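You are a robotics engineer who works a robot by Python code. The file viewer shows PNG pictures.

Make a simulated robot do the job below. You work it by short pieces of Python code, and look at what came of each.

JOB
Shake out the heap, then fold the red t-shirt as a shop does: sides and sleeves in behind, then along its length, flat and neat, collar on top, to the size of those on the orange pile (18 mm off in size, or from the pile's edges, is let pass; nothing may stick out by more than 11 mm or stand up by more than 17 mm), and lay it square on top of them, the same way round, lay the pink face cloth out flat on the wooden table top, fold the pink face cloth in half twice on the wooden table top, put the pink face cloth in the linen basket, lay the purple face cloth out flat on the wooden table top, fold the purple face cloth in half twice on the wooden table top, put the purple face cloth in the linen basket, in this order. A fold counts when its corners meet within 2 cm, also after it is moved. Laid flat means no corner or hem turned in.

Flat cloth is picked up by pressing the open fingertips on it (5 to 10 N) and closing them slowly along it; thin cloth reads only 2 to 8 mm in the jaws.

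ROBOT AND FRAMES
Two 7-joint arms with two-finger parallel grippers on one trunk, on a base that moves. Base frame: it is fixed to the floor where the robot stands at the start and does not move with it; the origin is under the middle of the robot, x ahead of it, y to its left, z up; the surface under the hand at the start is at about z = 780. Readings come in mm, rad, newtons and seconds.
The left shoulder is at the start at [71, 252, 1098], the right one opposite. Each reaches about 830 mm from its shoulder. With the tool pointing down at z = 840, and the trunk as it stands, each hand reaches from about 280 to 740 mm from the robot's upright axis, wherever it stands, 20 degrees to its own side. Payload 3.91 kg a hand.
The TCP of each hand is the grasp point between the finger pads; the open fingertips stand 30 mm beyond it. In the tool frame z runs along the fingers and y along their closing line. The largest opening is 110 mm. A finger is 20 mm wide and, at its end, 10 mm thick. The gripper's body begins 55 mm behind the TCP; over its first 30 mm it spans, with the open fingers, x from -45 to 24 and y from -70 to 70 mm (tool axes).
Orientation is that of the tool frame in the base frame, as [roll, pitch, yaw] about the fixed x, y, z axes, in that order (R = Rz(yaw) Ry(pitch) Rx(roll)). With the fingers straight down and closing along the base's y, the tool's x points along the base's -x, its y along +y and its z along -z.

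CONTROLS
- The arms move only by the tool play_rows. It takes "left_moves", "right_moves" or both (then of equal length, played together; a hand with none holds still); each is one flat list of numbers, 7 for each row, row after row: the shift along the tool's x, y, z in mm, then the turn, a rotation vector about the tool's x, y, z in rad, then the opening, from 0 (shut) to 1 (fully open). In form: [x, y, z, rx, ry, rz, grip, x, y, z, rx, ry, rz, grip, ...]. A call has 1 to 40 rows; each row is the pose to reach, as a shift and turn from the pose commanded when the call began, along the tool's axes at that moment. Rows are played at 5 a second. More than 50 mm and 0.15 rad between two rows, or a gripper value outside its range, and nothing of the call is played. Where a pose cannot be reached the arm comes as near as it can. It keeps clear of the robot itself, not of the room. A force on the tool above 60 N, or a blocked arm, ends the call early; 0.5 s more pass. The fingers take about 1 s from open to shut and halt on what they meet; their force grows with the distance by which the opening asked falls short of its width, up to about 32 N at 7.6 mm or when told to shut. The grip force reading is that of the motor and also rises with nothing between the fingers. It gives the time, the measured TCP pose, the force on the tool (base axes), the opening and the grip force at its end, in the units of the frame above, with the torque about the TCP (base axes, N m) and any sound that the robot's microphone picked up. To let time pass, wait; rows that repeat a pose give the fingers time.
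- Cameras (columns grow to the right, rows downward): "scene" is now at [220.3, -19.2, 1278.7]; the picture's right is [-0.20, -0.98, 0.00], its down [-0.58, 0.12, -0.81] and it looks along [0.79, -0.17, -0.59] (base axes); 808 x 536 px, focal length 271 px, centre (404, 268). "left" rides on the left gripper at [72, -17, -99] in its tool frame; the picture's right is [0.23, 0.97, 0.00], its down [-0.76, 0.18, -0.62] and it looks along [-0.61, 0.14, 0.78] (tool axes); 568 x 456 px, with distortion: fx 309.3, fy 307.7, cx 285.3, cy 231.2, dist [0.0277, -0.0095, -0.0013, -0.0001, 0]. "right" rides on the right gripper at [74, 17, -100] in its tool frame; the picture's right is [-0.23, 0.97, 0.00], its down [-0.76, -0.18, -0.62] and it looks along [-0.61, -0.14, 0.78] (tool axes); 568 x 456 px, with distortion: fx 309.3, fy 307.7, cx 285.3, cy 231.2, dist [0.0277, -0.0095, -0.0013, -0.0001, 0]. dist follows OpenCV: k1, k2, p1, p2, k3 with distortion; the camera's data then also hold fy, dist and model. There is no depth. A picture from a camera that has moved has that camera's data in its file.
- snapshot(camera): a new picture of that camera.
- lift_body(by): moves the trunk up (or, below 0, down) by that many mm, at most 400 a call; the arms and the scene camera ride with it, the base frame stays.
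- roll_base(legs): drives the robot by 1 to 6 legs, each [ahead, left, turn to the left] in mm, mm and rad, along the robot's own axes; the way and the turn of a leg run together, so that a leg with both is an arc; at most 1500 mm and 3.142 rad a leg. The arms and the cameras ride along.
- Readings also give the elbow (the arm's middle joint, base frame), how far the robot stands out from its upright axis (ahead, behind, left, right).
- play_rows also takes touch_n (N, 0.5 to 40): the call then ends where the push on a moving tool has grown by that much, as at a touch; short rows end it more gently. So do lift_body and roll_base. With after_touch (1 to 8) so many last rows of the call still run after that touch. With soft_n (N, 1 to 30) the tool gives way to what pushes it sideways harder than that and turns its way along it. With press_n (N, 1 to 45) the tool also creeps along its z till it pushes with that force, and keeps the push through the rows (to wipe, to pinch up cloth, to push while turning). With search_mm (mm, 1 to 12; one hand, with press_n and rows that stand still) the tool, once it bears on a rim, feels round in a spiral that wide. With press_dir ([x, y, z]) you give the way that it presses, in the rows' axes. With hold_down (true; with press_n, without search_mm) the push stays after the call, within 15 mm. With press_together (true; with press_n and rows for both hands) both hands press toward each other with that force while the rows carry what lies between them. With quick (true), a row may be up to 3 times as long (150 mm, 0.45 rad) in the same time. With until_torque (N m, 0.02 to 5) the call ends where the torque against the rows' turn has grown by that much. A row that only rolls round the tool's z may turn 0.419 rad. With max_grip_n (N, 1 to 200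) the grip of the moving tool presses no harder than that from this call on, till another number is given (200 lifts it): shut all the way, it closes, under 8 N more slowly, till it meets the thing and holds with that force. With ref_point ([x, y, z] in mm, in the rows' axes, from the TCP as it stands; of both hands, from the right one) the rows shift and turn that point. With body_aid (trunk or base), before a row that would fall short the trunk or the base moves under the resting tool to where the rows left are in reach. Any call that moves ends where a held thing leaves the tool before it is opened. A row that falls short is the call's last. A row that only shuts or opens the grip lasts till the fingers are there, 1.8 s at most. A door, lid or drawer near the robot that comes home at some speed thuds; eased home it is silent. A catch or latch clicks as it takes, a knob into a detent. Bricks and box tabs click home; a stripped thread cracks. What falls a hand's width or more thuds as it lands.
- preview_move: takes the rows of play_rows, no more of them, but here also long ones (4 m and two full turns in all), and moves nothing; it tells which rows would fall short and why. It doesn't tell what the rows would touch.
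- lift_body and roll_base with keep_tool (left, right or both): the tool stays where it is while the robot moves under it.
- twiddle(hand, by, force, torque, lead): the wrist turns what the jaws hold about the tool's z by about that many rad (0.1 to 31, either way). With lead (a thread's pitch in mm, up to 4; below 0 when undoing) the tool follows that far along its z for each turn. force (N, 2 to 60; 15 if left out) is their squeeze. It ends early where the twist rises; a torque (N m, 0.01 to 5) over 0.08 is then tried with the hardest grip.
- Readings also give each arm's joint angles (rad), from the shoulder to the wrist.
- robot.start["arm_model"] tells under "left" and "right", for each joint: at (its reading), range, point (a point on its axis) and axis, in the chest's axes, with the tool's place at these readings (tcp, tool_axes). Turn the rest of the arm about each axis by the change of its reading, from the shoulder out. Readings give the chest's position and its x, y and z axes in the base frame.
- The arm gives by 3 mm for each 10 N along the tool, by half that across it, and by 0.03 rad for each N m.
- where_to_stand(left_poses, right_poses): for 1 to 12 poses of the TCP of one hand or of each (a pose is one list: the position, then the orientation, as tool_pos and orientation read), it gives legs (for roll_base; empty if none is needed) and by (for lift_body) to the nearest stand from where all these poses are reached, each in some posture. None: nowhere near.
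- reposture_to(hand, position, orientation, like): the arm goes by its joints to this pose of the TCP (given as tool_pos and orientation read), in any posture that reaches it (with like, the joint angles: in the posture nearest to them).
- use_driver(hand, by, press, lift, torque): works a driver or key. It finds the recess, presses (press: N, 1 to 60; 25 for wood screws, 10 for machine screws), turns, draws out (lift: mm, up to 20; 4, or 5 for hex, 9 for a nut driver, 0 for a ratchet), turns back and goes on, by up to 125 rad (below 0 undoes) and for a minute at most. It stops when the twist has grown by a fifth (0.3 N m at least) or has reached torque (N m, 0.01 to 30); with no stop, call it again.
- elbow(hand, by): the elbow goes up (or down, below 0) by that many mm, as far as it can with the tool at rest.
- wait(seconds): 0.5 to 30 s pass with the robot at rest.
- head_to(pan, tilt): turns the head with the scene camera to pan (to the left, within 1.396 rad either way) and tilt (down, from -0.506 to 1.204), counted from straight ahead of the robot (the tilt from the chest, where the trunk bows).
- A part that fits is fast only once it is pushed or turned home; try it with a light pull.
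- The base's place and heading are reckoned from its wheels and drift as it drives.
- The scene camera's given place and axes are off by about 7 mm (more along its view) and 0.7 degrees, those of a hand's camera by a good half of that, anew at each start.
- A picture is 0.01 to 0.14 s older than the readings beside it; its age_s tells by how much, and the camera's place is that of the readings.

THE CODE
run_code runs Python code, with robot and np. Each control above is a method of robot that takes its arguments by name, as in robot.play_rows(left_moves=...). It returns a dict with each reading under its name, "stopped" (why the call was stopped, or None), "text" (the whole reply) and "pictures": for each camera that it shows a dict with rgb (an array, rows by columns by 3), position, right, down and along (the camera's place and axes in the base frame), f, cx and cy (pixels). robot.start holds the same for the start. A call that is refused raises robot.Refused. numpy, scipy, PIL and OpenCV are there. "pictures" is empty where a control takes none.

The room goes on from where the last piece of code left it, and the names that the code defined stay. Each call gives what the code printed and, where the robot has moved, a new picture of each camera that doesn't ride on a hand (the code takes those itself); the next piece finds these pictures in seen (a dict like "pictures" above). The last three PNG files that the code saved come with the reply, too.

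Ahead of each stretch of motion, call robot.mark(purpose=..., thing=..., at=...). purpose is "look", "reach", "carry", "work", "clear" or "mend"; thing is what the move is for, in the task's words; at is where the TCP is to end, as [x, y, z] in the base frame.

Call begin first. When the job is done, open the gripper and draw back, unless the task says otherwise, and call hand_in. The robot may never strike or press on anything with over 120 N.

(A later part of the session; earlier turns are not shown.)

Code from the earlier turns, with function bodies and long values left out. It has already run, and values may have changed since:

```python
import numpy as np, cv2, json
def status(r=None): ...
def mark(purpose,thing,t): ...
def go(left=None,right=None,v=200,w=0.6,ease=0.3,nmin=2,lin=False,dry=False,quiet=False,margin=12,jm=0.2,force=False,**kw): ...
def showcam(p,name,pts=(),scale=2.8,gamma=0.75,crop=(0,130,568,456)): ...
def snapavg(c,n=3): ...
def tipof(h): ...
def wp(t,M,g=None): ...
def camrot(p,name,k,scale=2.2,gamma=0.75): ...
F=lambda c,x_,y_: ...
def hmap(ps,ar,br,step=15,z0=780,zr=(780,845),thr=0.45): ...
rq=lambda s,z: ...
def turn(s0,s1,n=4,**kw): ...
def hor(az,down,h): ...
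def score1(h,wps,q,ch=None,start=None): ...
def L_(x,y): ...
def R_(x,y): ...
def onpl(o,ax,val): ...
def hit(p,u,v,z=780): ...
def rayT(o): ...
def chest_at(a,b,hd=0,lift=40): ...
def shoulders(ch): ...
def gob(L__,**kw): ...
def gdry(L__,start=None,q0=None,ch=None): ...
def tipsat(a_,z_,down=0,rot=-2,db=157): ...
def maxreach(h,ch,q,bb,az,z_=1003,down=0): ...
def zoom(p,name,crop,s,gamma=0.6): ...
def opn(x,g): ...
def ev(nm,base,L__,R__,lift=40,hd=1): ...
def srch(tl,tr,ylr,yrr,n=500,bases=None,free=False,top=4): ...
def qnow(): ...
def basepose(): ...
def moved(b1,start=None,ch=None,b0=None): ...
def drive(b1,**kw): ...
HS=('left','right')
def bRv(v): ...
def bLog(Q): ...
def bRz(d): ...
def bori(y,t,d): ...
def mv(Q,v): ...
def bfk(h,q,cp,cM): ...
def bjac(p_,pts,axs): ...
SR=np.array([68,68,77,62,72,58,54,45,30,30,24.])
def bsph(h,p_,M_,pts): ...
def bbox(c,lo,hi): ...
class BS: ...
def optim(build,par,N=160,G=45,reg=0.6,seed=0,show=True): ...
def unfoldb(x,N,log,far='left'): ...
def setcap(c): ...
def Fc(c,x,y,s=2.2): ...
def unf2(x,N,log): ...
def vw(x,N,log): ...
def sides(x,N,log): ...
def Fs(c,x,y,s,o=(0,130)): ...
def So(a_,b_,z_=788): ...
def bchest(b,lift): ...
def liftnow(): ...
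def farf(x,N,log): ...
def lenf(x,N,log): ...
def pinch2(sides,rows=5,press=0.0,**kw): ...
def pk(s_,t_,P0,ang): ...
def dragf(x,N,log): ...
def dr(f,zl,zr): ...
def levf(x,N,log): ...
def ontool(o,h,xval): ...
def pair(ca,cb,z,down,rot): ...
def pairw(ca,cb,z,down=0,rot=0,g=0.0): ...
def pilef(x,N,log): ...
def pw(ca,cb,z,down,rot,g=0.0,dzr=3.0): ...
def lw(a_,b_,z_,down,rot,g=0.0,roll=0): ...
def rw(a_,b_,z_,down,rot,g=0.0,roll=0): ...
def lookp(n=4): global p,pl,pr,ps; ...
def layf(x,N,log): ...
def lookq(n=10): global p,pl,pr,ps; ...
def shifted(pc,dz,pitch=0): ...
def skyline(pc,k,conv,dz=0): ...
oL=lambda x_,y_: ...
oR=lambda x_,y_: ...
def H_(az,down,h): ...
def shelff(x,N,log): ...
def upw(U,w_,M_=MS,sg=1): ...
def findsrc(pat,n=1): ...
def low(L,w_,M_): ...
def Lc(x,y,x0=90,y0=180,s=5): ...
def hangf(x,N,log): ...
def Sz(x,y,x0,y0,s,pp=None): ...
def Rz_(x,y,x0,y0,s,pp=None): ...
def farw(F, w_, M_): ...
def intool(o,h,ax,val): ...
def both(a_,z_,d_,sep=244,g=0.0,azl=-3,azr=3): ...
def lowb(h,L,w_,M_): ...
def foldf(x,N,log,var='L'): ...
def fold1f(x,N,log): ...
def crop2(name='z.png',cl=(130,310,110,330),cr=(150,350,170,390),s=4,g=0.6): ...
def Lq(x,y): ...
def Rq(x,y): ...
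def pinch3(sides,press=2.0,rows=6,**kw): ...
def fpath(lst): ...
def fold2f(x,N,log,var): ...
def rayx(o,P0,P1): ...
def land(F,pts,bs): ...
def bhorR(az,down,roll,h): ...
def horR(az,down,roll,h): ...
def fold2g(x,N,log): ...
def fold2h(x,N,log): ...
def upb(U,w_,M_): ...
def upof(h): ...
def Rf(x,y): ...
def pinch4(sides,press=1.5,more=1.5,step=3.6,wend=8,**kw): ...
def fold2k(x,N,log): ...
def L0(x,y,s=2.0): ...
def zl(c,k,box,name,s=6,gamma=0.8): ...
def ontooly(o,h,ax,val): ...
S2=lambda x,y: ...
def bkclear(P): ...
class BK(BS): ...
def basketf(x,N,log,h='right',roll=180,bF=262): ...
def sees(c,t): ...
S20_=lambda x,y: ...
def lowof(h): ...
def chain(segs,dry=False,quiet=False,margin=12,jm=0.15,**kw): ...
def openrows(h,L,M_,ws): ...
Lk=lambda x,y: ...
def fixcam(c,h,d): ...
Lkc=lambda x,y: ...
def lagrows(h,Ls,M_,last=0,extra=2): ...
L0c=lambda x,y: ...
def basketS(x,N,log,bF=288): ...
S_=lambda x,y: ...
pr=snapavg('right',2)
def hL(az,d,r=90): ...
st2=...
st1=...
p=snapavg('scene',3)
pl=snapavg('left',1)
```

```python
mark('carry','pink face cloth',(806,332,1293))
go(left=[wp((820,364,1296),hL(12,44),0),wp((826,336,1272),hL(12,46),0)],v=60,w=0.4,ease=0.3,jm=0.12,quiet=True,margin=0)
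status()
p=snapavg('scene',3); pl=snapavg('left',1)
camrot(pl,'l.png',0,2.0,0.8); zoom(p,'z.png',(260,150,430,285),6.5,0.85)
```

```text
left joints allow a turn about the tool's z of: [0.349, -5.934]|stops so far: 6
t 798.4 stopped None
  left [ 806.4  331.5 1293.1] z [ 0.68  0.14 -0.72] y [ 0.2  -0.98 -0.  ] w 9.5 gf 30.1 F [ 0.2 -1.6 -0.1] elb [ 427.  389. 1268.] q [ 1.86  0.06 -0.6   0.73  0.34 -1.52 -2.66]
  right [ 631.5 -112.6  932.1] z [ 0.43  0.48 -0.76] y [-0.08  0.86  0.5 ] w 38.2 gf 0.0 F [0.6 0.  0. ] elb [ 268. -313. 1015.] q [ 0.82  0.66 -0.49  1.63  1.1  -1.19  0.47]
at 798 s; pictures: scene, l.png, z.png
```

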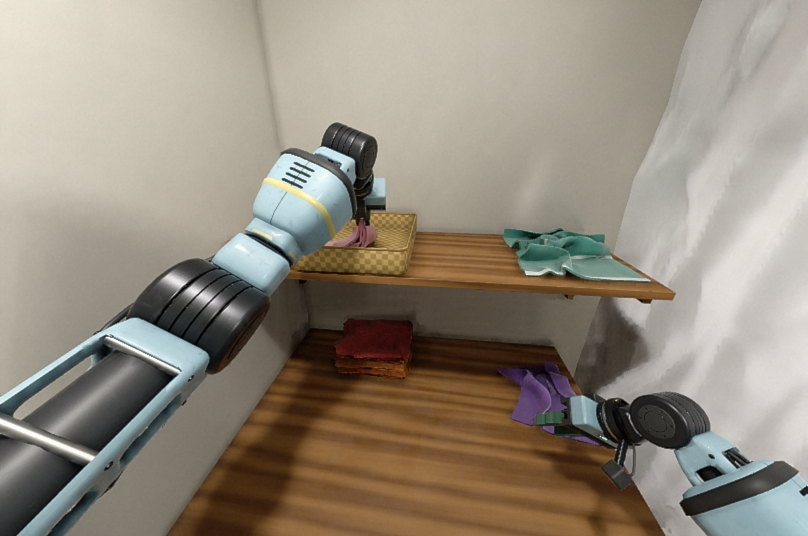

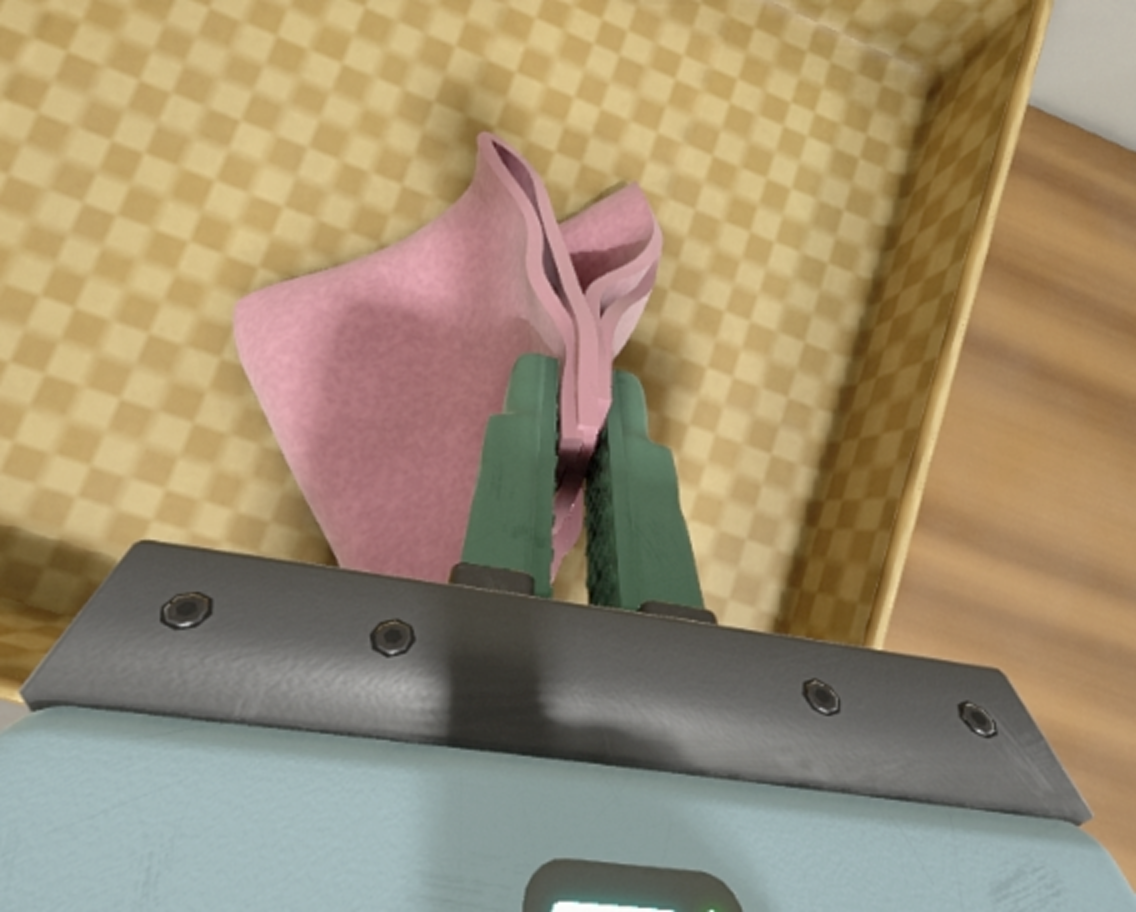

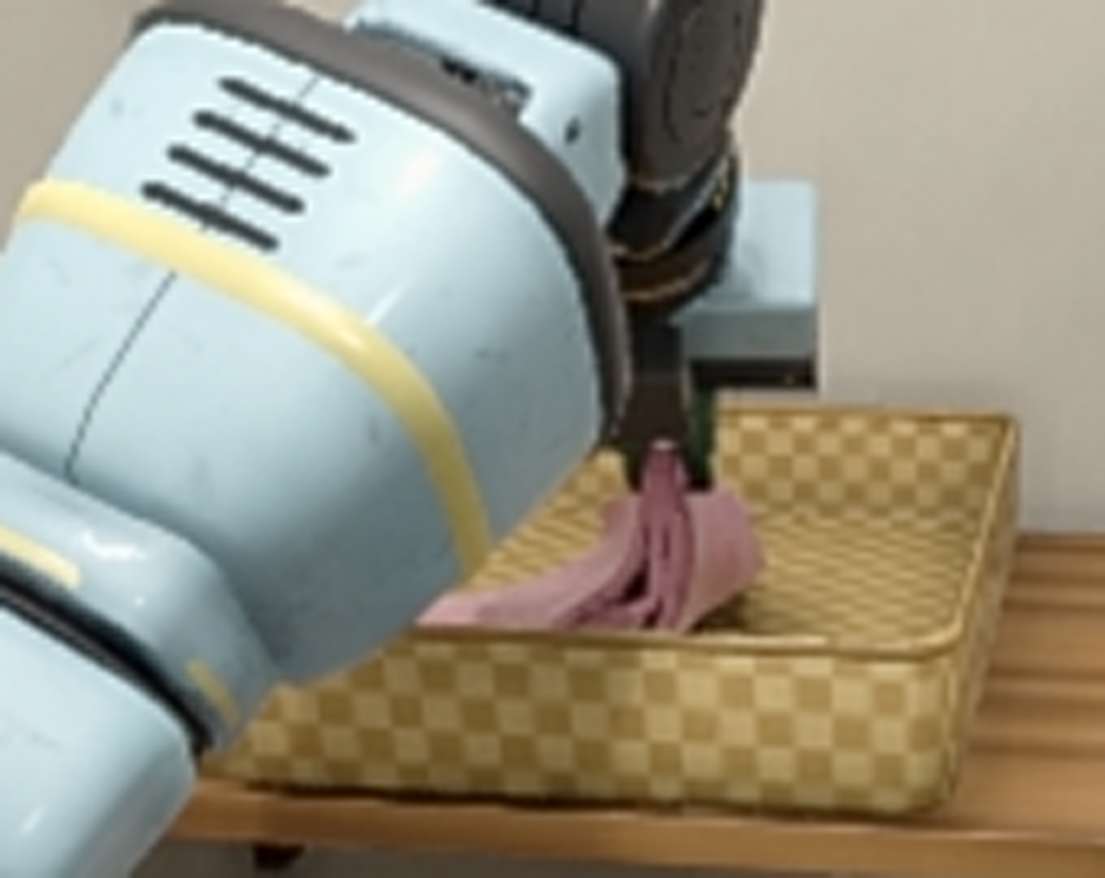

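```python
plc=fixcam(pl,'left',(4.5,0,2.3))
print('far corner',onpl(L0c(237,305),2,1213),'fold edge',onpl(L0c(338,565),2,1213),'bottom crease corner',onpl(L0c(635,185),2,1205),onpl(L0c(635,185),2,1215))
for z_ in (1240,1255,1270): X=onpl(L0c(487,133),2,z_); print('top crease corner',X,np.linalg.norm(X-tipof('left')).round())
print('right wall foot',onpl(L0c(780,620),2,1196),onpl(L0c(860,320),2,1196),'rim',onpl(L0c(880,640),2,1248),onpl(L0c(20,695),2,1248))
```

```text
far corner [ 825.9  444.7 1213. ] fold edge [ 759.5  382.5 1213. ] bottom crease corner [ 928.6  339.3 1205. ] [ 922.2  339.7 1215. ]
top crease corner [ 901.   388.9 1240. ] 97.0
top crease corner [ 891.8  385.5 1255. ] 84.0
top crease corner [ 882.7  382.1 1270. ] 73.0
right wall foot [ 795.2  225.  1196. ] [ 921.7  232.7 1196. ] rim [ 799.1  220.9 1248. ] [ 709.7  433.  1248. ]
at 798 s; pictures: none, as the robot has not moved
```

```python
mark('carry','pink face cloth',(811,291,1257))
go(left=[wp((829,312,1252),hL(11,46),0),wp((831,295,1236),hL(10,47,94),0)],v=45,w=0.4,ease=0.3,jm=0.08,margin=-25)
p=snapavg('scene',3); pl=snapavg('left',1)
camrot(pl,'l.png',0,2.0,0.8); zoom(p,'z.png',(260,150,430,285),6.5,0.85)
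```

```text
sim left ikerr 0.1 jm 0.31 j7 {'shelf': (77, 'body'), 'basket': (-7, 'body')} q [ 1.82  0.01 -0.62  0.7   0.34 -1.48 -2.69] elb [ 428.  368. 1255.]
left joints allow a turn about the tool's z of: [0.349, -5.934]|stops so far: 6
t 800.4 stopped None
  left [ 811.7  292.  1257. ] z [ 0.67  0.12 -0.73] y [ 0.13 -0.99 -0.05] w 9.5 gf 30.2 F [ 0.3 -1.6  0.2] elb [ 428.  368. 1254.] q [ 1.82  0.01 -0.62  0.7   0.34 -1.48 -2.69]
  right [ 631.5 -112.6  932.1] z [ 0.43  0.48 -0.76] y [-0.08  0.86  0.5 ] w 38.2 gf 0.0 F [ 0.6  0.2 -0.2] elb [ 268. -313. 1015.] q [ 0.82  0.66 -0.49  1.63  1.1  -1.19  0.47]
at 800 s; pictures: scene, l.png, z.png
```

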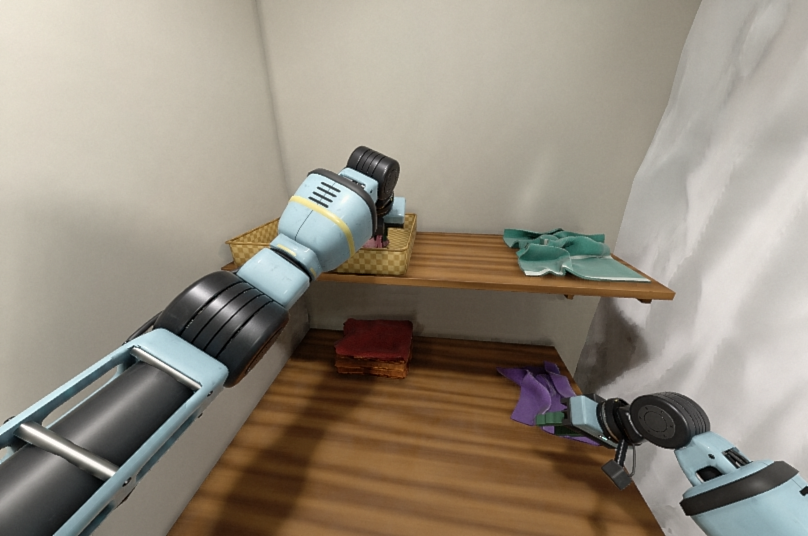

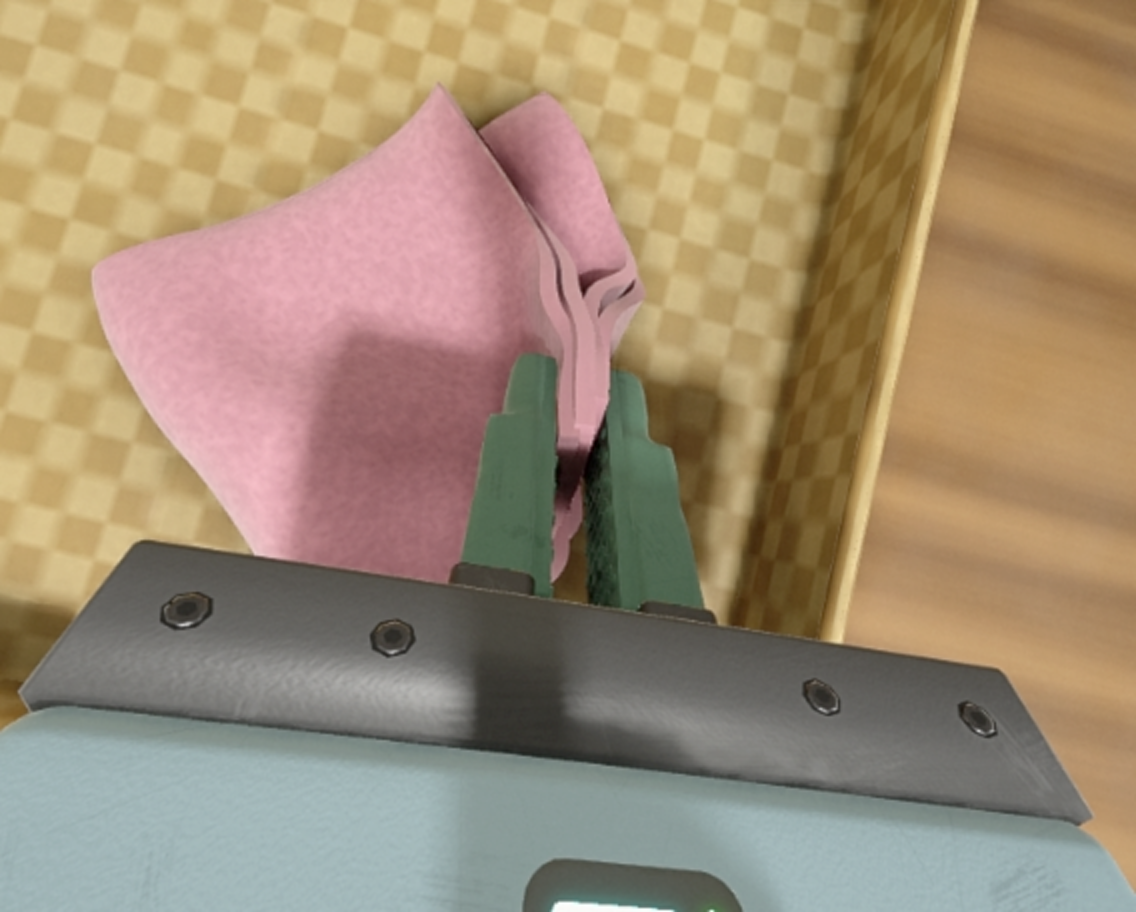

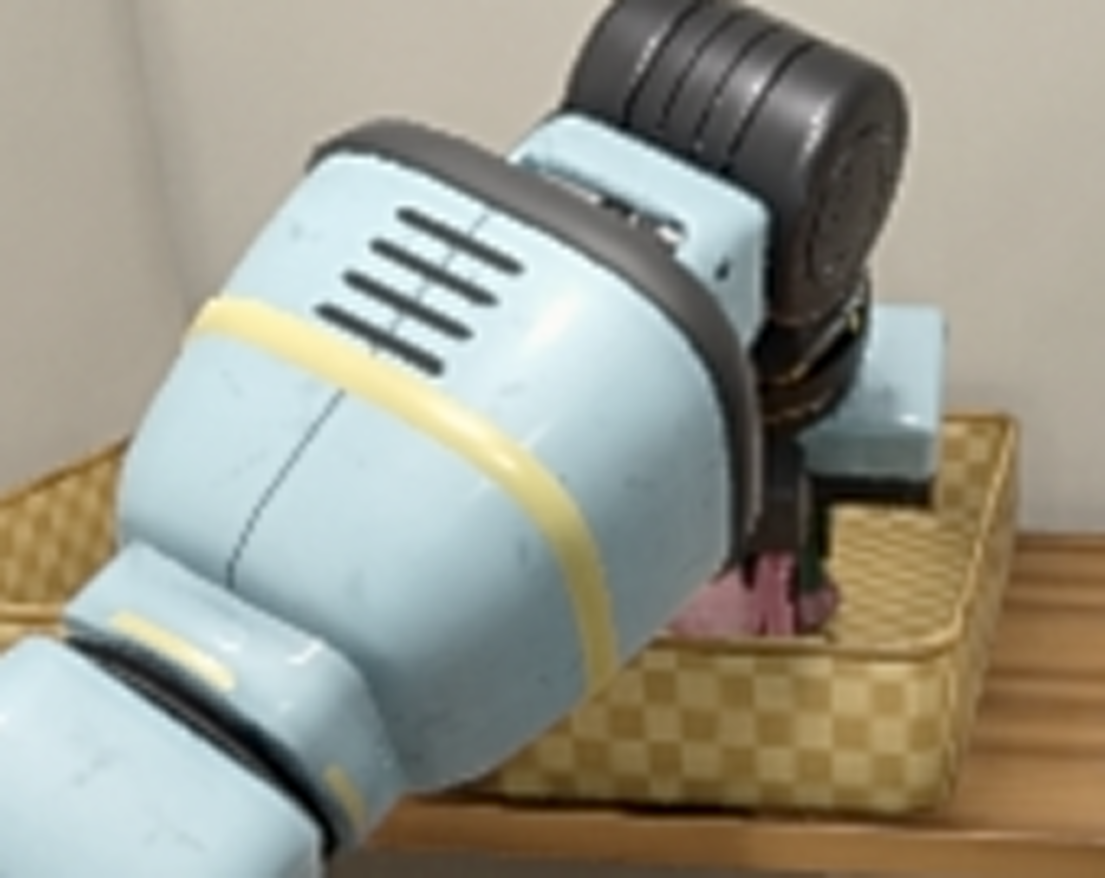

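```python
plc=fixcam(pl,'left',(4.5,0,2.3)); t_=tipof('left')
print('far corner',onpl(L0c(93,272),2,1213),'fold edge',onpl(L0c(255,555),2,1213),'bottom crease corner',onpl(L0c(548,95),2,1205),onpl(L0c(548,95),2,1212))
for z_ in (1218,1228,1238): X=onpl(L0c(440,85),2,z_); print('top crease corner',X,np.linalg.norm(X-t_).round())
print('bulge',[onpl(L0c(643,295),2,z_) for z_ in (1205,1220)],'bottom hem',onpl(L0c(600,180),2,1204))
print('right wall foot',onpl(L0c(730,620),2,1196),onpl(L0c(850,100),2,1196),'rim',onpl(L0c(835,630),2,1248))
print('corners',ontooly(L0c(570,438),'left',1,-3),ontooly(L0c(603,402),'left',1,3))
```

```text
far corner [ 828.5  427.6 1213. ] fold edge [ 768.7  363.8 1213. ] bottom crease corner [ 926.7  329.8 1205. ] [ 921.8  328.8 1212. ]
top crease corner [ 909.3  357.4 1218. ] 102.0
top crease corner [ 902.8  354.3 1228. ] 93.0
top crease corner [ 896.4  351.1 1238. ] 86.0
bulge [array([ 875.6,  283.3, 1205. ]), array([ 869.4,  285. , 1220. ])] bottom hem [ 906.9  306.6 1204. ]
right wall foot [ 787.   225.9 1196. ] [ 968.3  233.5 1196. ] rim [ 795.   221.9 1248. ]
corners (array([ 7.7, -3. ,  1. ]), array([ 817.6,  295.6, 1261.7])) (array([13.1,  3. ,  8.9]), array([ 827.6,  290.9, 1259.3]))
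at 800 s; pictures: none, as the robot has not moved
```

```python
def flatinfo(M_):
    n_=M_[:,:,1]*np.sign(M_[:,2,1])[:,None]; ph=np.arccos(np.clip(n_[:,2],-1,1)); ax=np.cross(n_,[0,0,1.]); ax/=np.maximum(np.linalg.norm(ax,axis=1),1e-9)[:,None]
    d=mv(bRv(ax*ph[:,None]),M_@np.array([-np.sin(0.7),0,np.cos(0.7)])); return np.degrees(ph),np.degrees(np.arctan2(d[:,1],d[:,0]))
HP=np.array([[x_,y_,z_] for x_ in (-24,24) for y_ in (-70,-35,0,35,70) for z_ in (-55,-85,-110)]+[[-45,y_,z_] for y_ in (-27,27) for z_ in (-55,-85)],float)
def bkclear(P):
    P=P.copy(); P[...,0]+=(P[...,1]-213)*0.059; P[...,1]-=(P[...,0]-729)*0.05
    return np.minimum.reduce([bbox(P,[725,208,1160],[738,600,1249]),bbox(P,[725,208,1160],[1050,222,1249]),bbox(P,[725,585,1160],[1050,605,1249]),bbox(P,[715,-330,1160],[1062,600,1196])])
class BK(BS):
    def step(s,score=True,it=2):
        BS.step(s,score,it)
        if not score: return
        tm=s.terms[-1]
        for h in HS:
            p_,M_,pts,axs=bfk(h,s.q[h],*s.ch); c=bsph(h,p_,M_,pts); k=[0,1,2,3,4,5,6,7,10]
            tm[h[0]+'furn']=(np.minimum.reduce([bkclear(c[:,k]),bbox(c[:,k],[330,-331,750],[1062,600,780]),1050-c[:,k,0]])-SR[k]).min(1)
            P=p_[:,None]+HP@M_.transpose(0,2,1); tm[h[0]+'rim']=bkclear(P).min(1)*2+12
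def relay(x,N,log):
    s=BK(N,log=log); o=np.zeros(N); s.j4=0.0
    def q(): 
        if log: print('    q',s.q['left'][0].round(2))
    def mvh(t,az,d,r,n=3,score=True): s.move(left=(tuple(o+v for v in t),bhorR(o+az,o+d,o+r,'left')),n=n,score=score)
    F_=np.c_[x['aF'],x['bF']]; an=np.radians(x['ld']); u=np.c_[np.cos(an),np.sin(an)]; C_=F_+u*168
    T_=C_-40*np.c_[np.cos(np.radians(x['az0'])),np.sin(np.radians(x['az0']))]
    mvh((820,320,1310),5,40,90,score=False); mvh((T_[:,0],T_[:,1],1362),x['az0'],x['d0'],90); q()
    for f_,hh,rf in ((0.3,0.83,0.3),(0.6,0.6,0.6),(0.85,0.28,0.85),(1,0,1)):
        P_=T_+(F_-T_)*f_; mvh((P_[:,0],P_[:,1],x['zF']+(1350-x['zF'])*hh),x['az0']+(x['az']-x['az0'])*f_,x['d0']+(x['dF']-x['d0'])*f_,90+(x['rF']-90)*rf,n=2)
    q(); ph,dd=flatinfo(s.M['left']); tw=dd-x['ld']
    if log: print('    tilt',ph.round(),'diag',dd.round(),'twist',tw.round(),'far corner',C_.round())
    mvh((x['aF']-25,x['bF']+20,x['zF']+20),x['az'],x['dF'],x['rF'],n=2)
    s.pen=0.45*ph+0.3*np.abs(tw)+0.25*(x['zF']-1225)+np.maximum(0,262-C_[:,1])*0.5-0.08*(x['bF']-420)
    return s
par=dict(aF=(845,810,890),bF=(445,400,500),ld=(-72,-95,-55),az0=(-5,-20,15),d0=(36,22,45),az=(-12,-25,10),dF=(40,20,55),rF=(15,-5,45),zF=(1245,1222,1275))
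xb=optim(relay,par,N=140,G=40,reg=0.4)
```

```text
score 6.2 min 41.2 {'aF': 810.0, 'bF': 418.0, 'ld': -62.0, 'az0': 12.0, 'd0': 22.0, 'az': -11.0, 'dF': 41.0, 'rF': 14.0, 'zF': 1255.0}
  move {'ljm': 40} Lelb [ 423.  349. 1282.] Relb [ 268. -313. 1015.] tips [ 850.  261. 1362.] [644. -97. 910.]
    q [ 1.91 -0.05 -0.7   0.75  0.12 -1.27 -2.47]
  move {} Lelb [ 428.  394. 1242.] Relb [ 268. -313. 1015.] tips [ 838.  308. 1334.] [644. -97. 910.]
  move {} Lelb [ 426.  421. 1222.] Relb [ 268. -313. 1015.] tips [ 826.  355. 1312.] [644. -97. 910.]
  move {} Lelb [ 422.  439. 1205.] Relb [ 268. -313. 1015.] tips [ 816.  395. 1282.] [644. -97. 910.]
  move {'lrim': 41} Lelb [ 419.  450. 1192.] Relb [ 268. -313. 1015.] tips [ 810.  418. 1255.] [644. -97. 910.]
    q [ 1.61  0.21 -0.16  1.06  0.41 -1.55 -1.92]
    tilt [43.] diag [-56.] twist [6.] far corner [[889. 270.]]
  move {'ljm': 41, 'lwall': 42} Lelb [ 415.  465. 1190.] Relb [ 268. -313. 1015.] tips [ 785.  438. 1275.] [644. -97. 910.]
at 800 s; pictures: none, as the robot has not moved
```

```python
mark('mend','pink face cloth',(816,268,1374))
go(left=[wp((826,298,1275),hL(10,43),0),wp((832,288,1325),hL(10,34),0),wp((842,272,1360),hL(10,27),0)],v=90,w=0.5,ease=0.4,jm=0.12,margin=-25)
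p=snapavg('scene',2); pl=snapavg('left',1)
camrot(pl,'l.png',0,2.0,0.8); zoom(p,'z.png',(290,140,460,275),6.5,0.85)
```

```text
sim left ikerr 0.1 jm 0.32 j7 {'basket': (-3, 'body')} q [ 1.92 -0.02 -0.66  0.76  0.21 -1.33 -2.55] elb [ 424.  359. 1287.]
left joints allow a turn about the tool's z of: [0.524, -4.189]|stops so far: 6
t 802.6 stopped None
  left [ 816.7  267.  1373.3] z [ 0.88  0.16 -0.46] y [ 0.18 -0.98 -0.  ] w 9.5 gf 30.1 F [ 0.4 -2.  -0.7] elb [ 423.  357. 1289.] q [ 1.93 -0.02 -0.67  0.75  0.21 -1.33 -2.55]
  right [ 631.5 -112.7  932.1] z [ 0.43  0.48 -0.76] y [-0.08  0.86  0.5 ] w 38.2 gf 0.0 F [ 0.4  0.3 -0.1] elb [ 268. -313. 1015.] q [ 0.82  0.66 -0.49  1.63  1.1  -1.19  0.47]
at 803 s; pictures: scene, l.png, z.png
```

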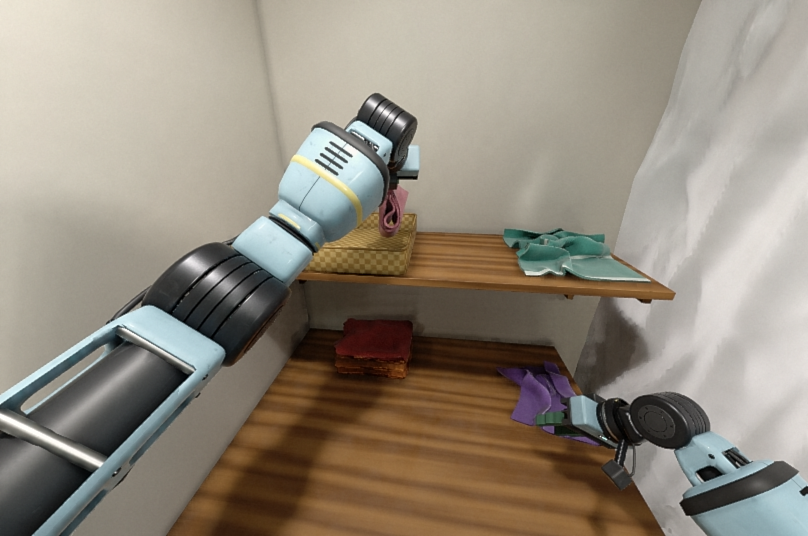

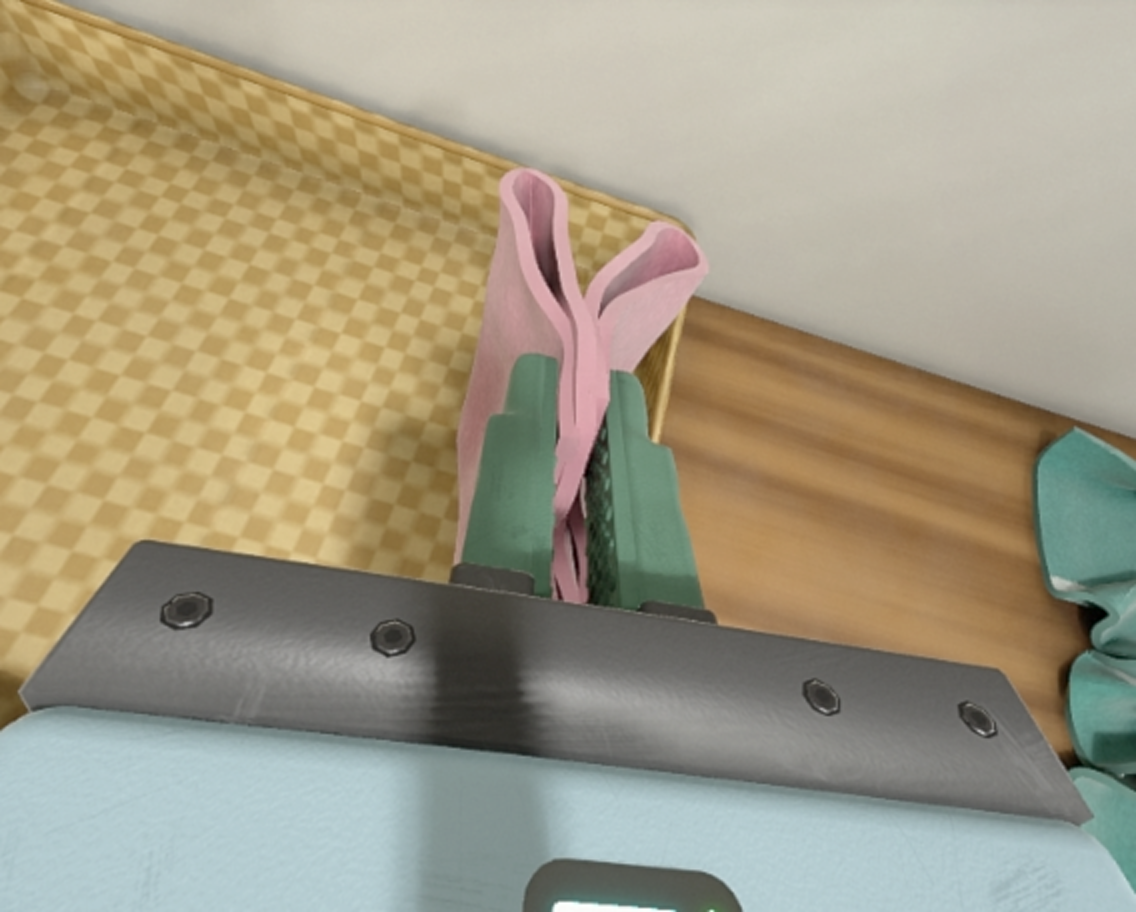

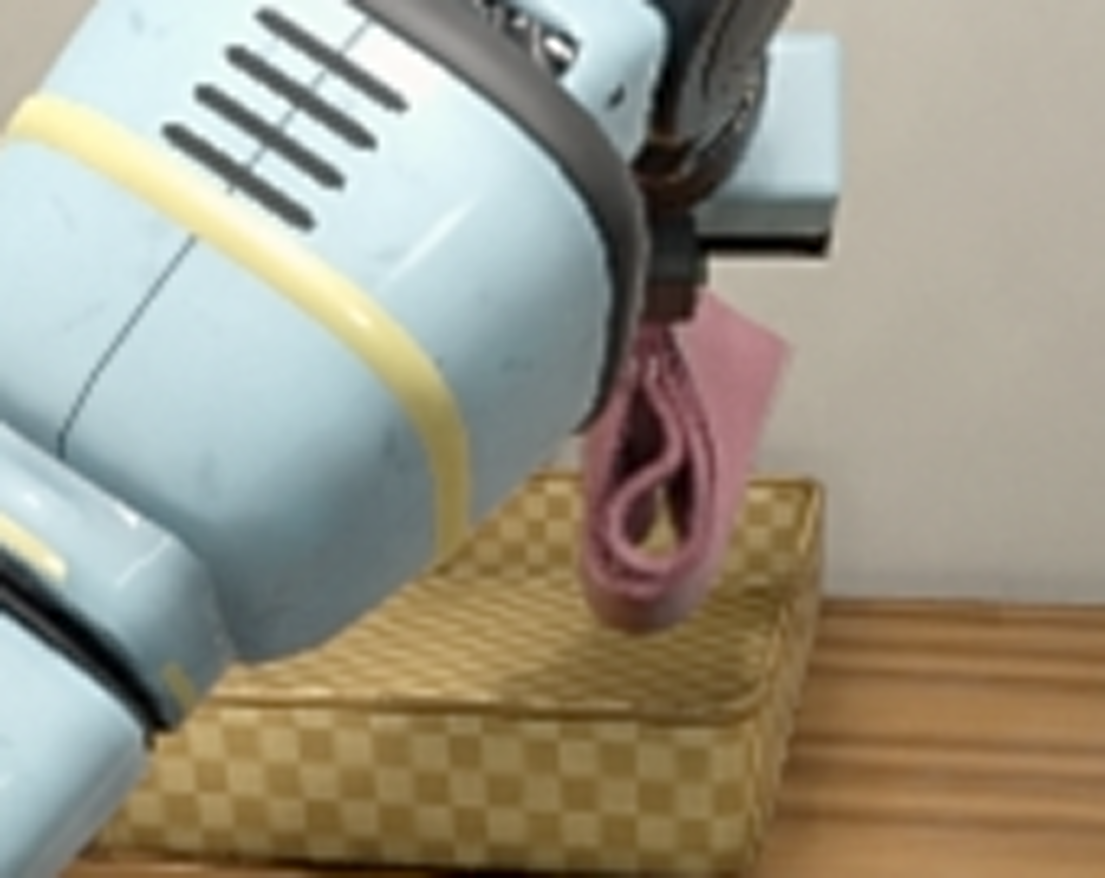

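```python
mark('mend','pink face cloth',(805,363,1336))
go(left=[wp((841,278,1340),hL(8,28,85),0),wp((837,320,1335),hL(4,31,70),0),wp((830,363,1319),hL(0,35,52),0)],v=70,w=0.5,ease=0.4,jm=0.12,margin=-25)
p=snapavg('scene',2); pl=snapavg('left',1)
camrot(pl,'l.png',0,2.0,0.8); zoom(p,'z.png',(270,150,440,285),6.5,0.85)
```

```text
sim left ikerr 0.2 jm 0.39 j2 {'basket': (41, 'body')} q [ 1.77  0.15 -0.4   0.96  0.34 -1.45 -2.25] elb [ 427.  422. 1241.]
left joints allow a turn about the tool's z of: [0.873, -4.712]|stops so far: 6
t 805.6 stopped None
  left [ 806.6  363.5 1335.5] z [ 0.82  0.   -0.58] y [ 0.36 -0.79  0.5 ] w 9.5 gf 30.0 F [ 0.2 -2.2 -0.4] elb [ 427.  423. 1242.] q [ 1.77  0.16 -0.41  0.96  0.35 -1.44 -2.25]
  right [ 631.5 -112.7  932.1] z [ 0.43  0.48 -0.76] y [-0.08  0.86  0.5 ] w 38.2 gf 0.1 F [ 0.5 -0.  -0.2] elb [ 268. -313. 1015.] q [ 0.82  0.66 -0.49  1.63  1.1  -1.19  0.47]
at 806 s; pictures: scene, l.png, z.png
```

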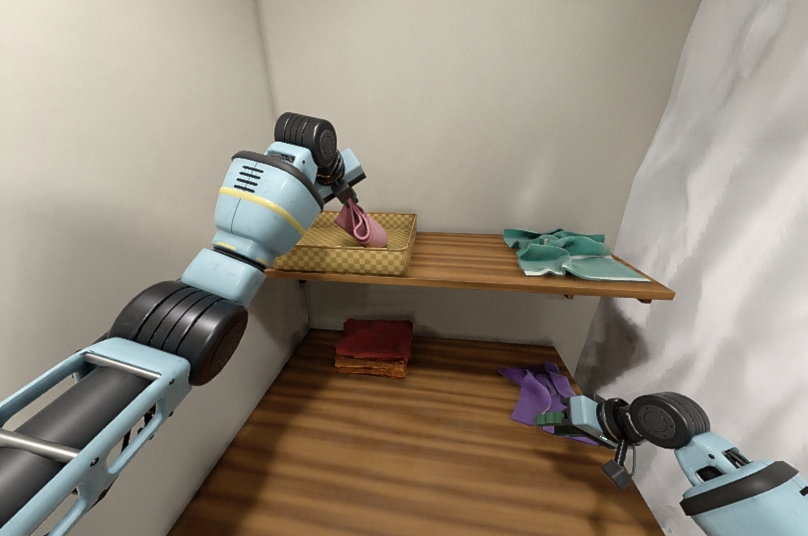

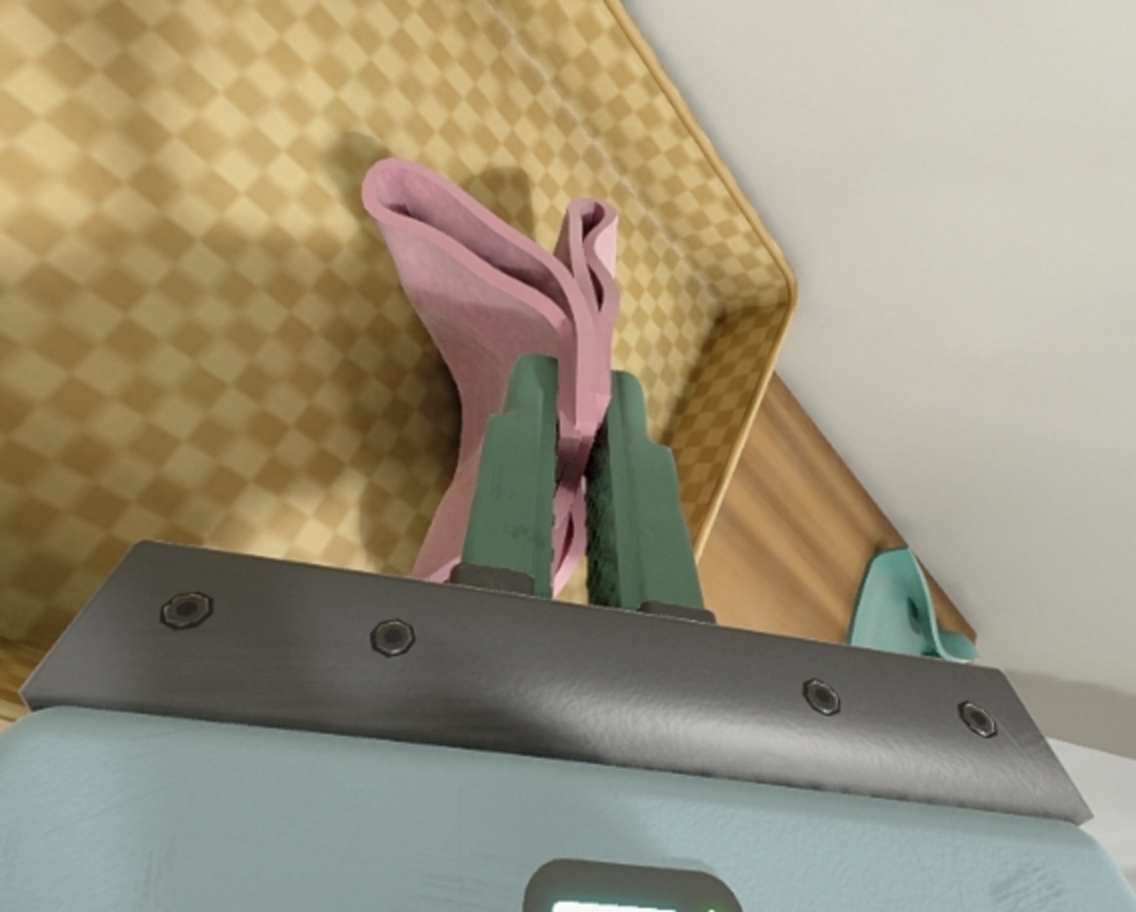

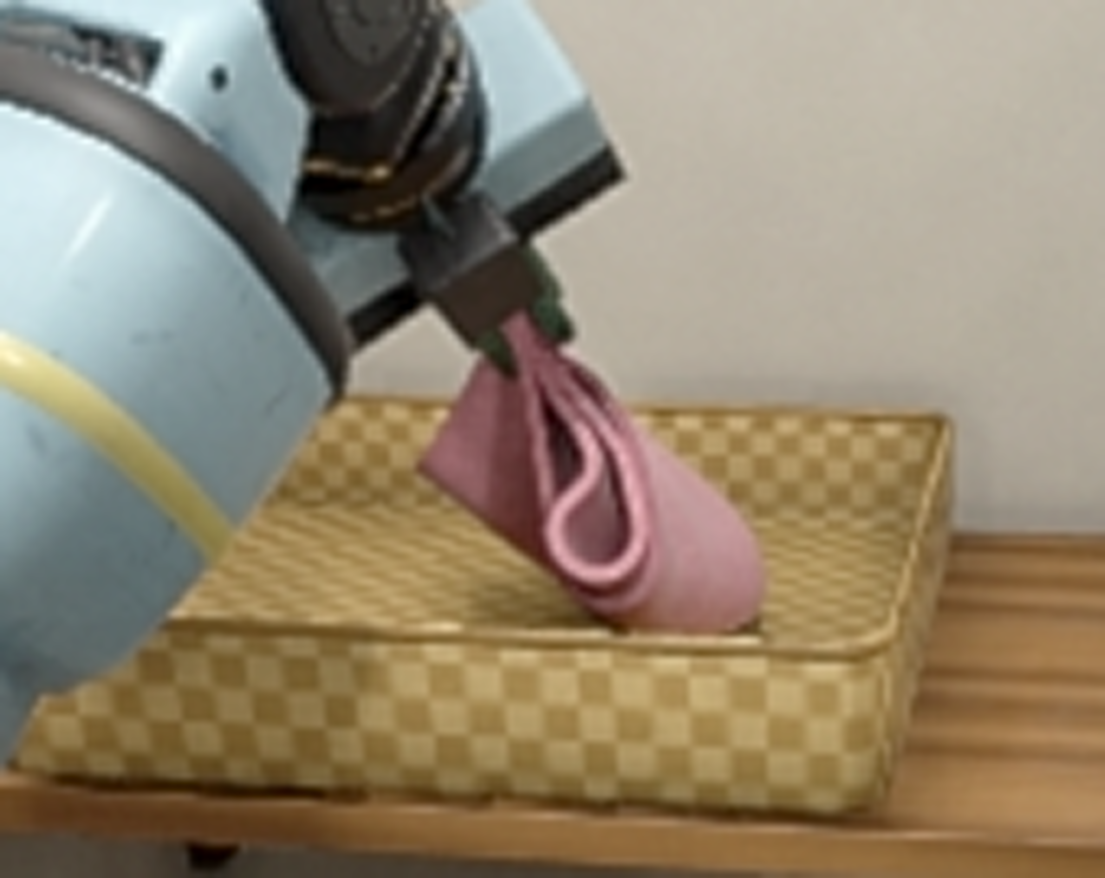

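```python
mark('mend','pink face cloth',(793,420,1290))
go(left=[wp((823,395,1295),hL(-5,39,38),0),wp((816,417,1270),hL(-9,42,25),0)],v=55,w=0.5,ease=0.3,jm=0.12,margin=-25)
p=snapavg('scene',2); pl=snapavg('left',1)
camrot(pl,'l.png',1,2.2,0.8); zoom(p,'z.png',(260,160,430,295),6.5,0.85)
```

```text
sim left ikerr 0.1 jm 0.47 j6 {'wall': (70, 'cam'), 'basket': (4, 'body')} q [ 1.68  0.23 -0.23  0.98  0.44 -1.54 -2.06] elb [ 422.  451. 1215.]
left joints allow a turn about the tool's z of: [1.047, -5.585]|stops so far: 6
t 808.1 stopped None
  left [ 794.5  420.8 1289.4] z [ 0.73 -0.12 -0.67] y [ 0.53 -0.51  0.67] w 9.5 gf 29.7 F [ 0.1 -1.9 -0.7] elb [ 422.  447. 1215.] q [ 1.68  0.21 -0.21  0.97  0.42 -1.54 -2.08]
  right [ 631.5 -112.6  932.1] z [ 0.43  0.48 -0.76] y [-0.08  0.86  0.5 ] w 38.2 gf 0.1 F [ 0.6  0.1 -0.2] elb [ 268. -313. 1015.] q [ 0.82  0.66 -0.49  1.62  1.1  -1.19  0.47]
at 808 s; pictures: scene, l.png, z.png
```

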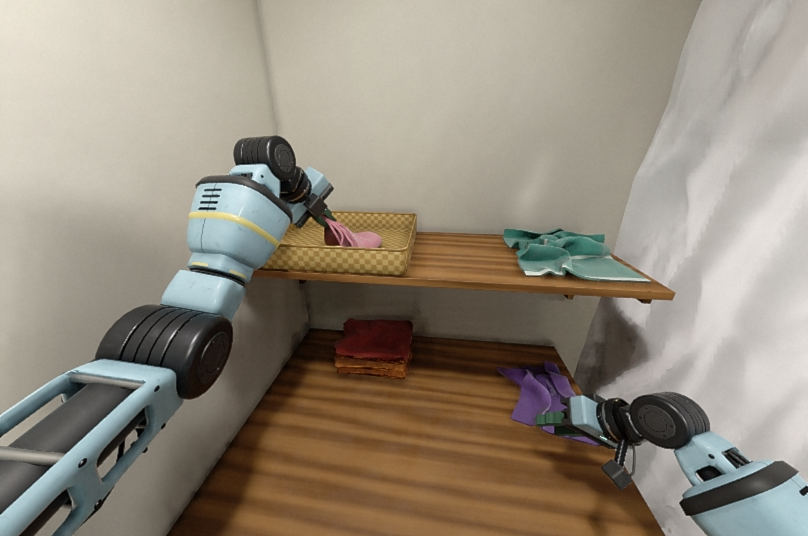

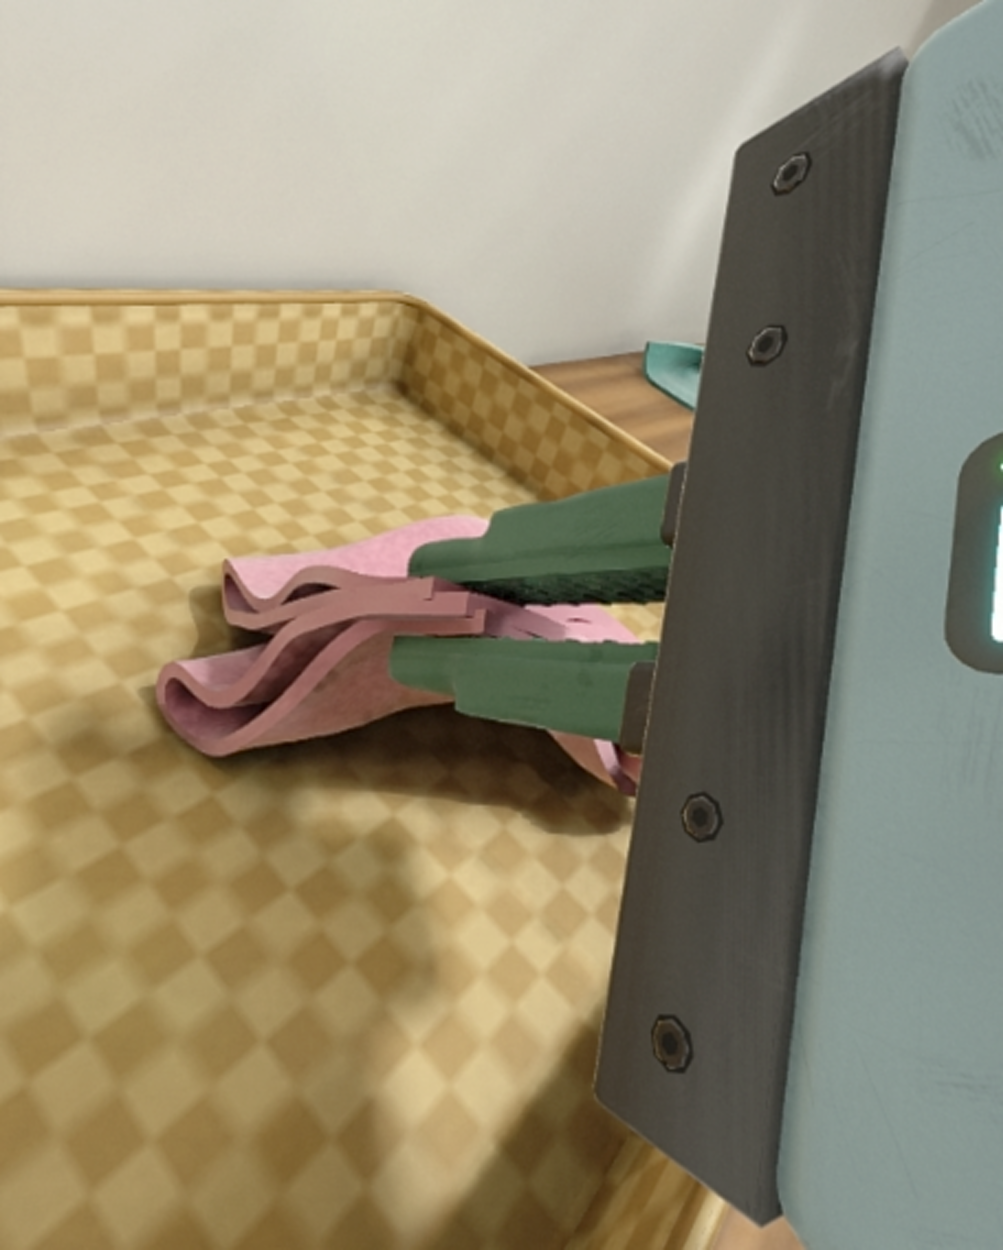

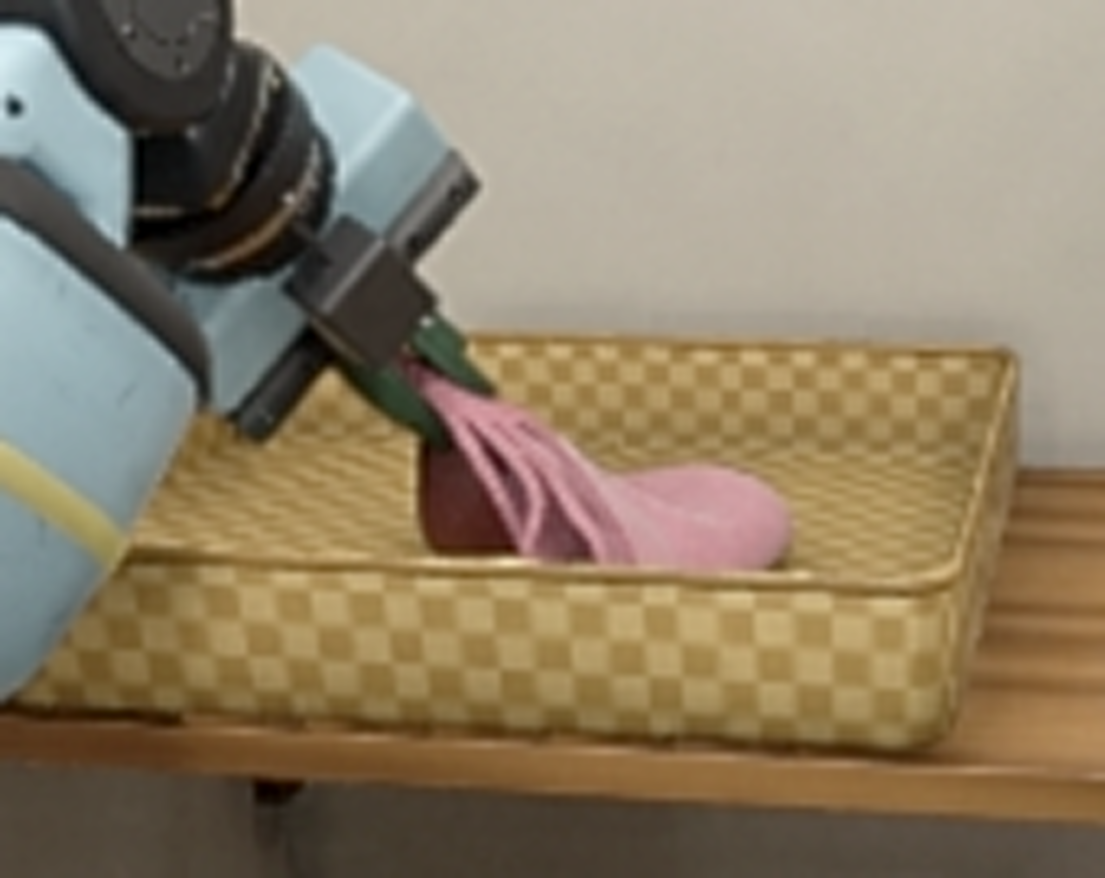

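```python
pl=snapavg('left',6); plc=fixcam(pl,'left',(4.5,0,2.3))
Lz=zl(plc,1,(370,520,680,700),'l.png',8,0.7)
p=snapavg('scene',8); zoom(p,'z.png',(295,190,375,255),14,0.8)
```

```text
at 808 s; pictures: l.png, z.png
```

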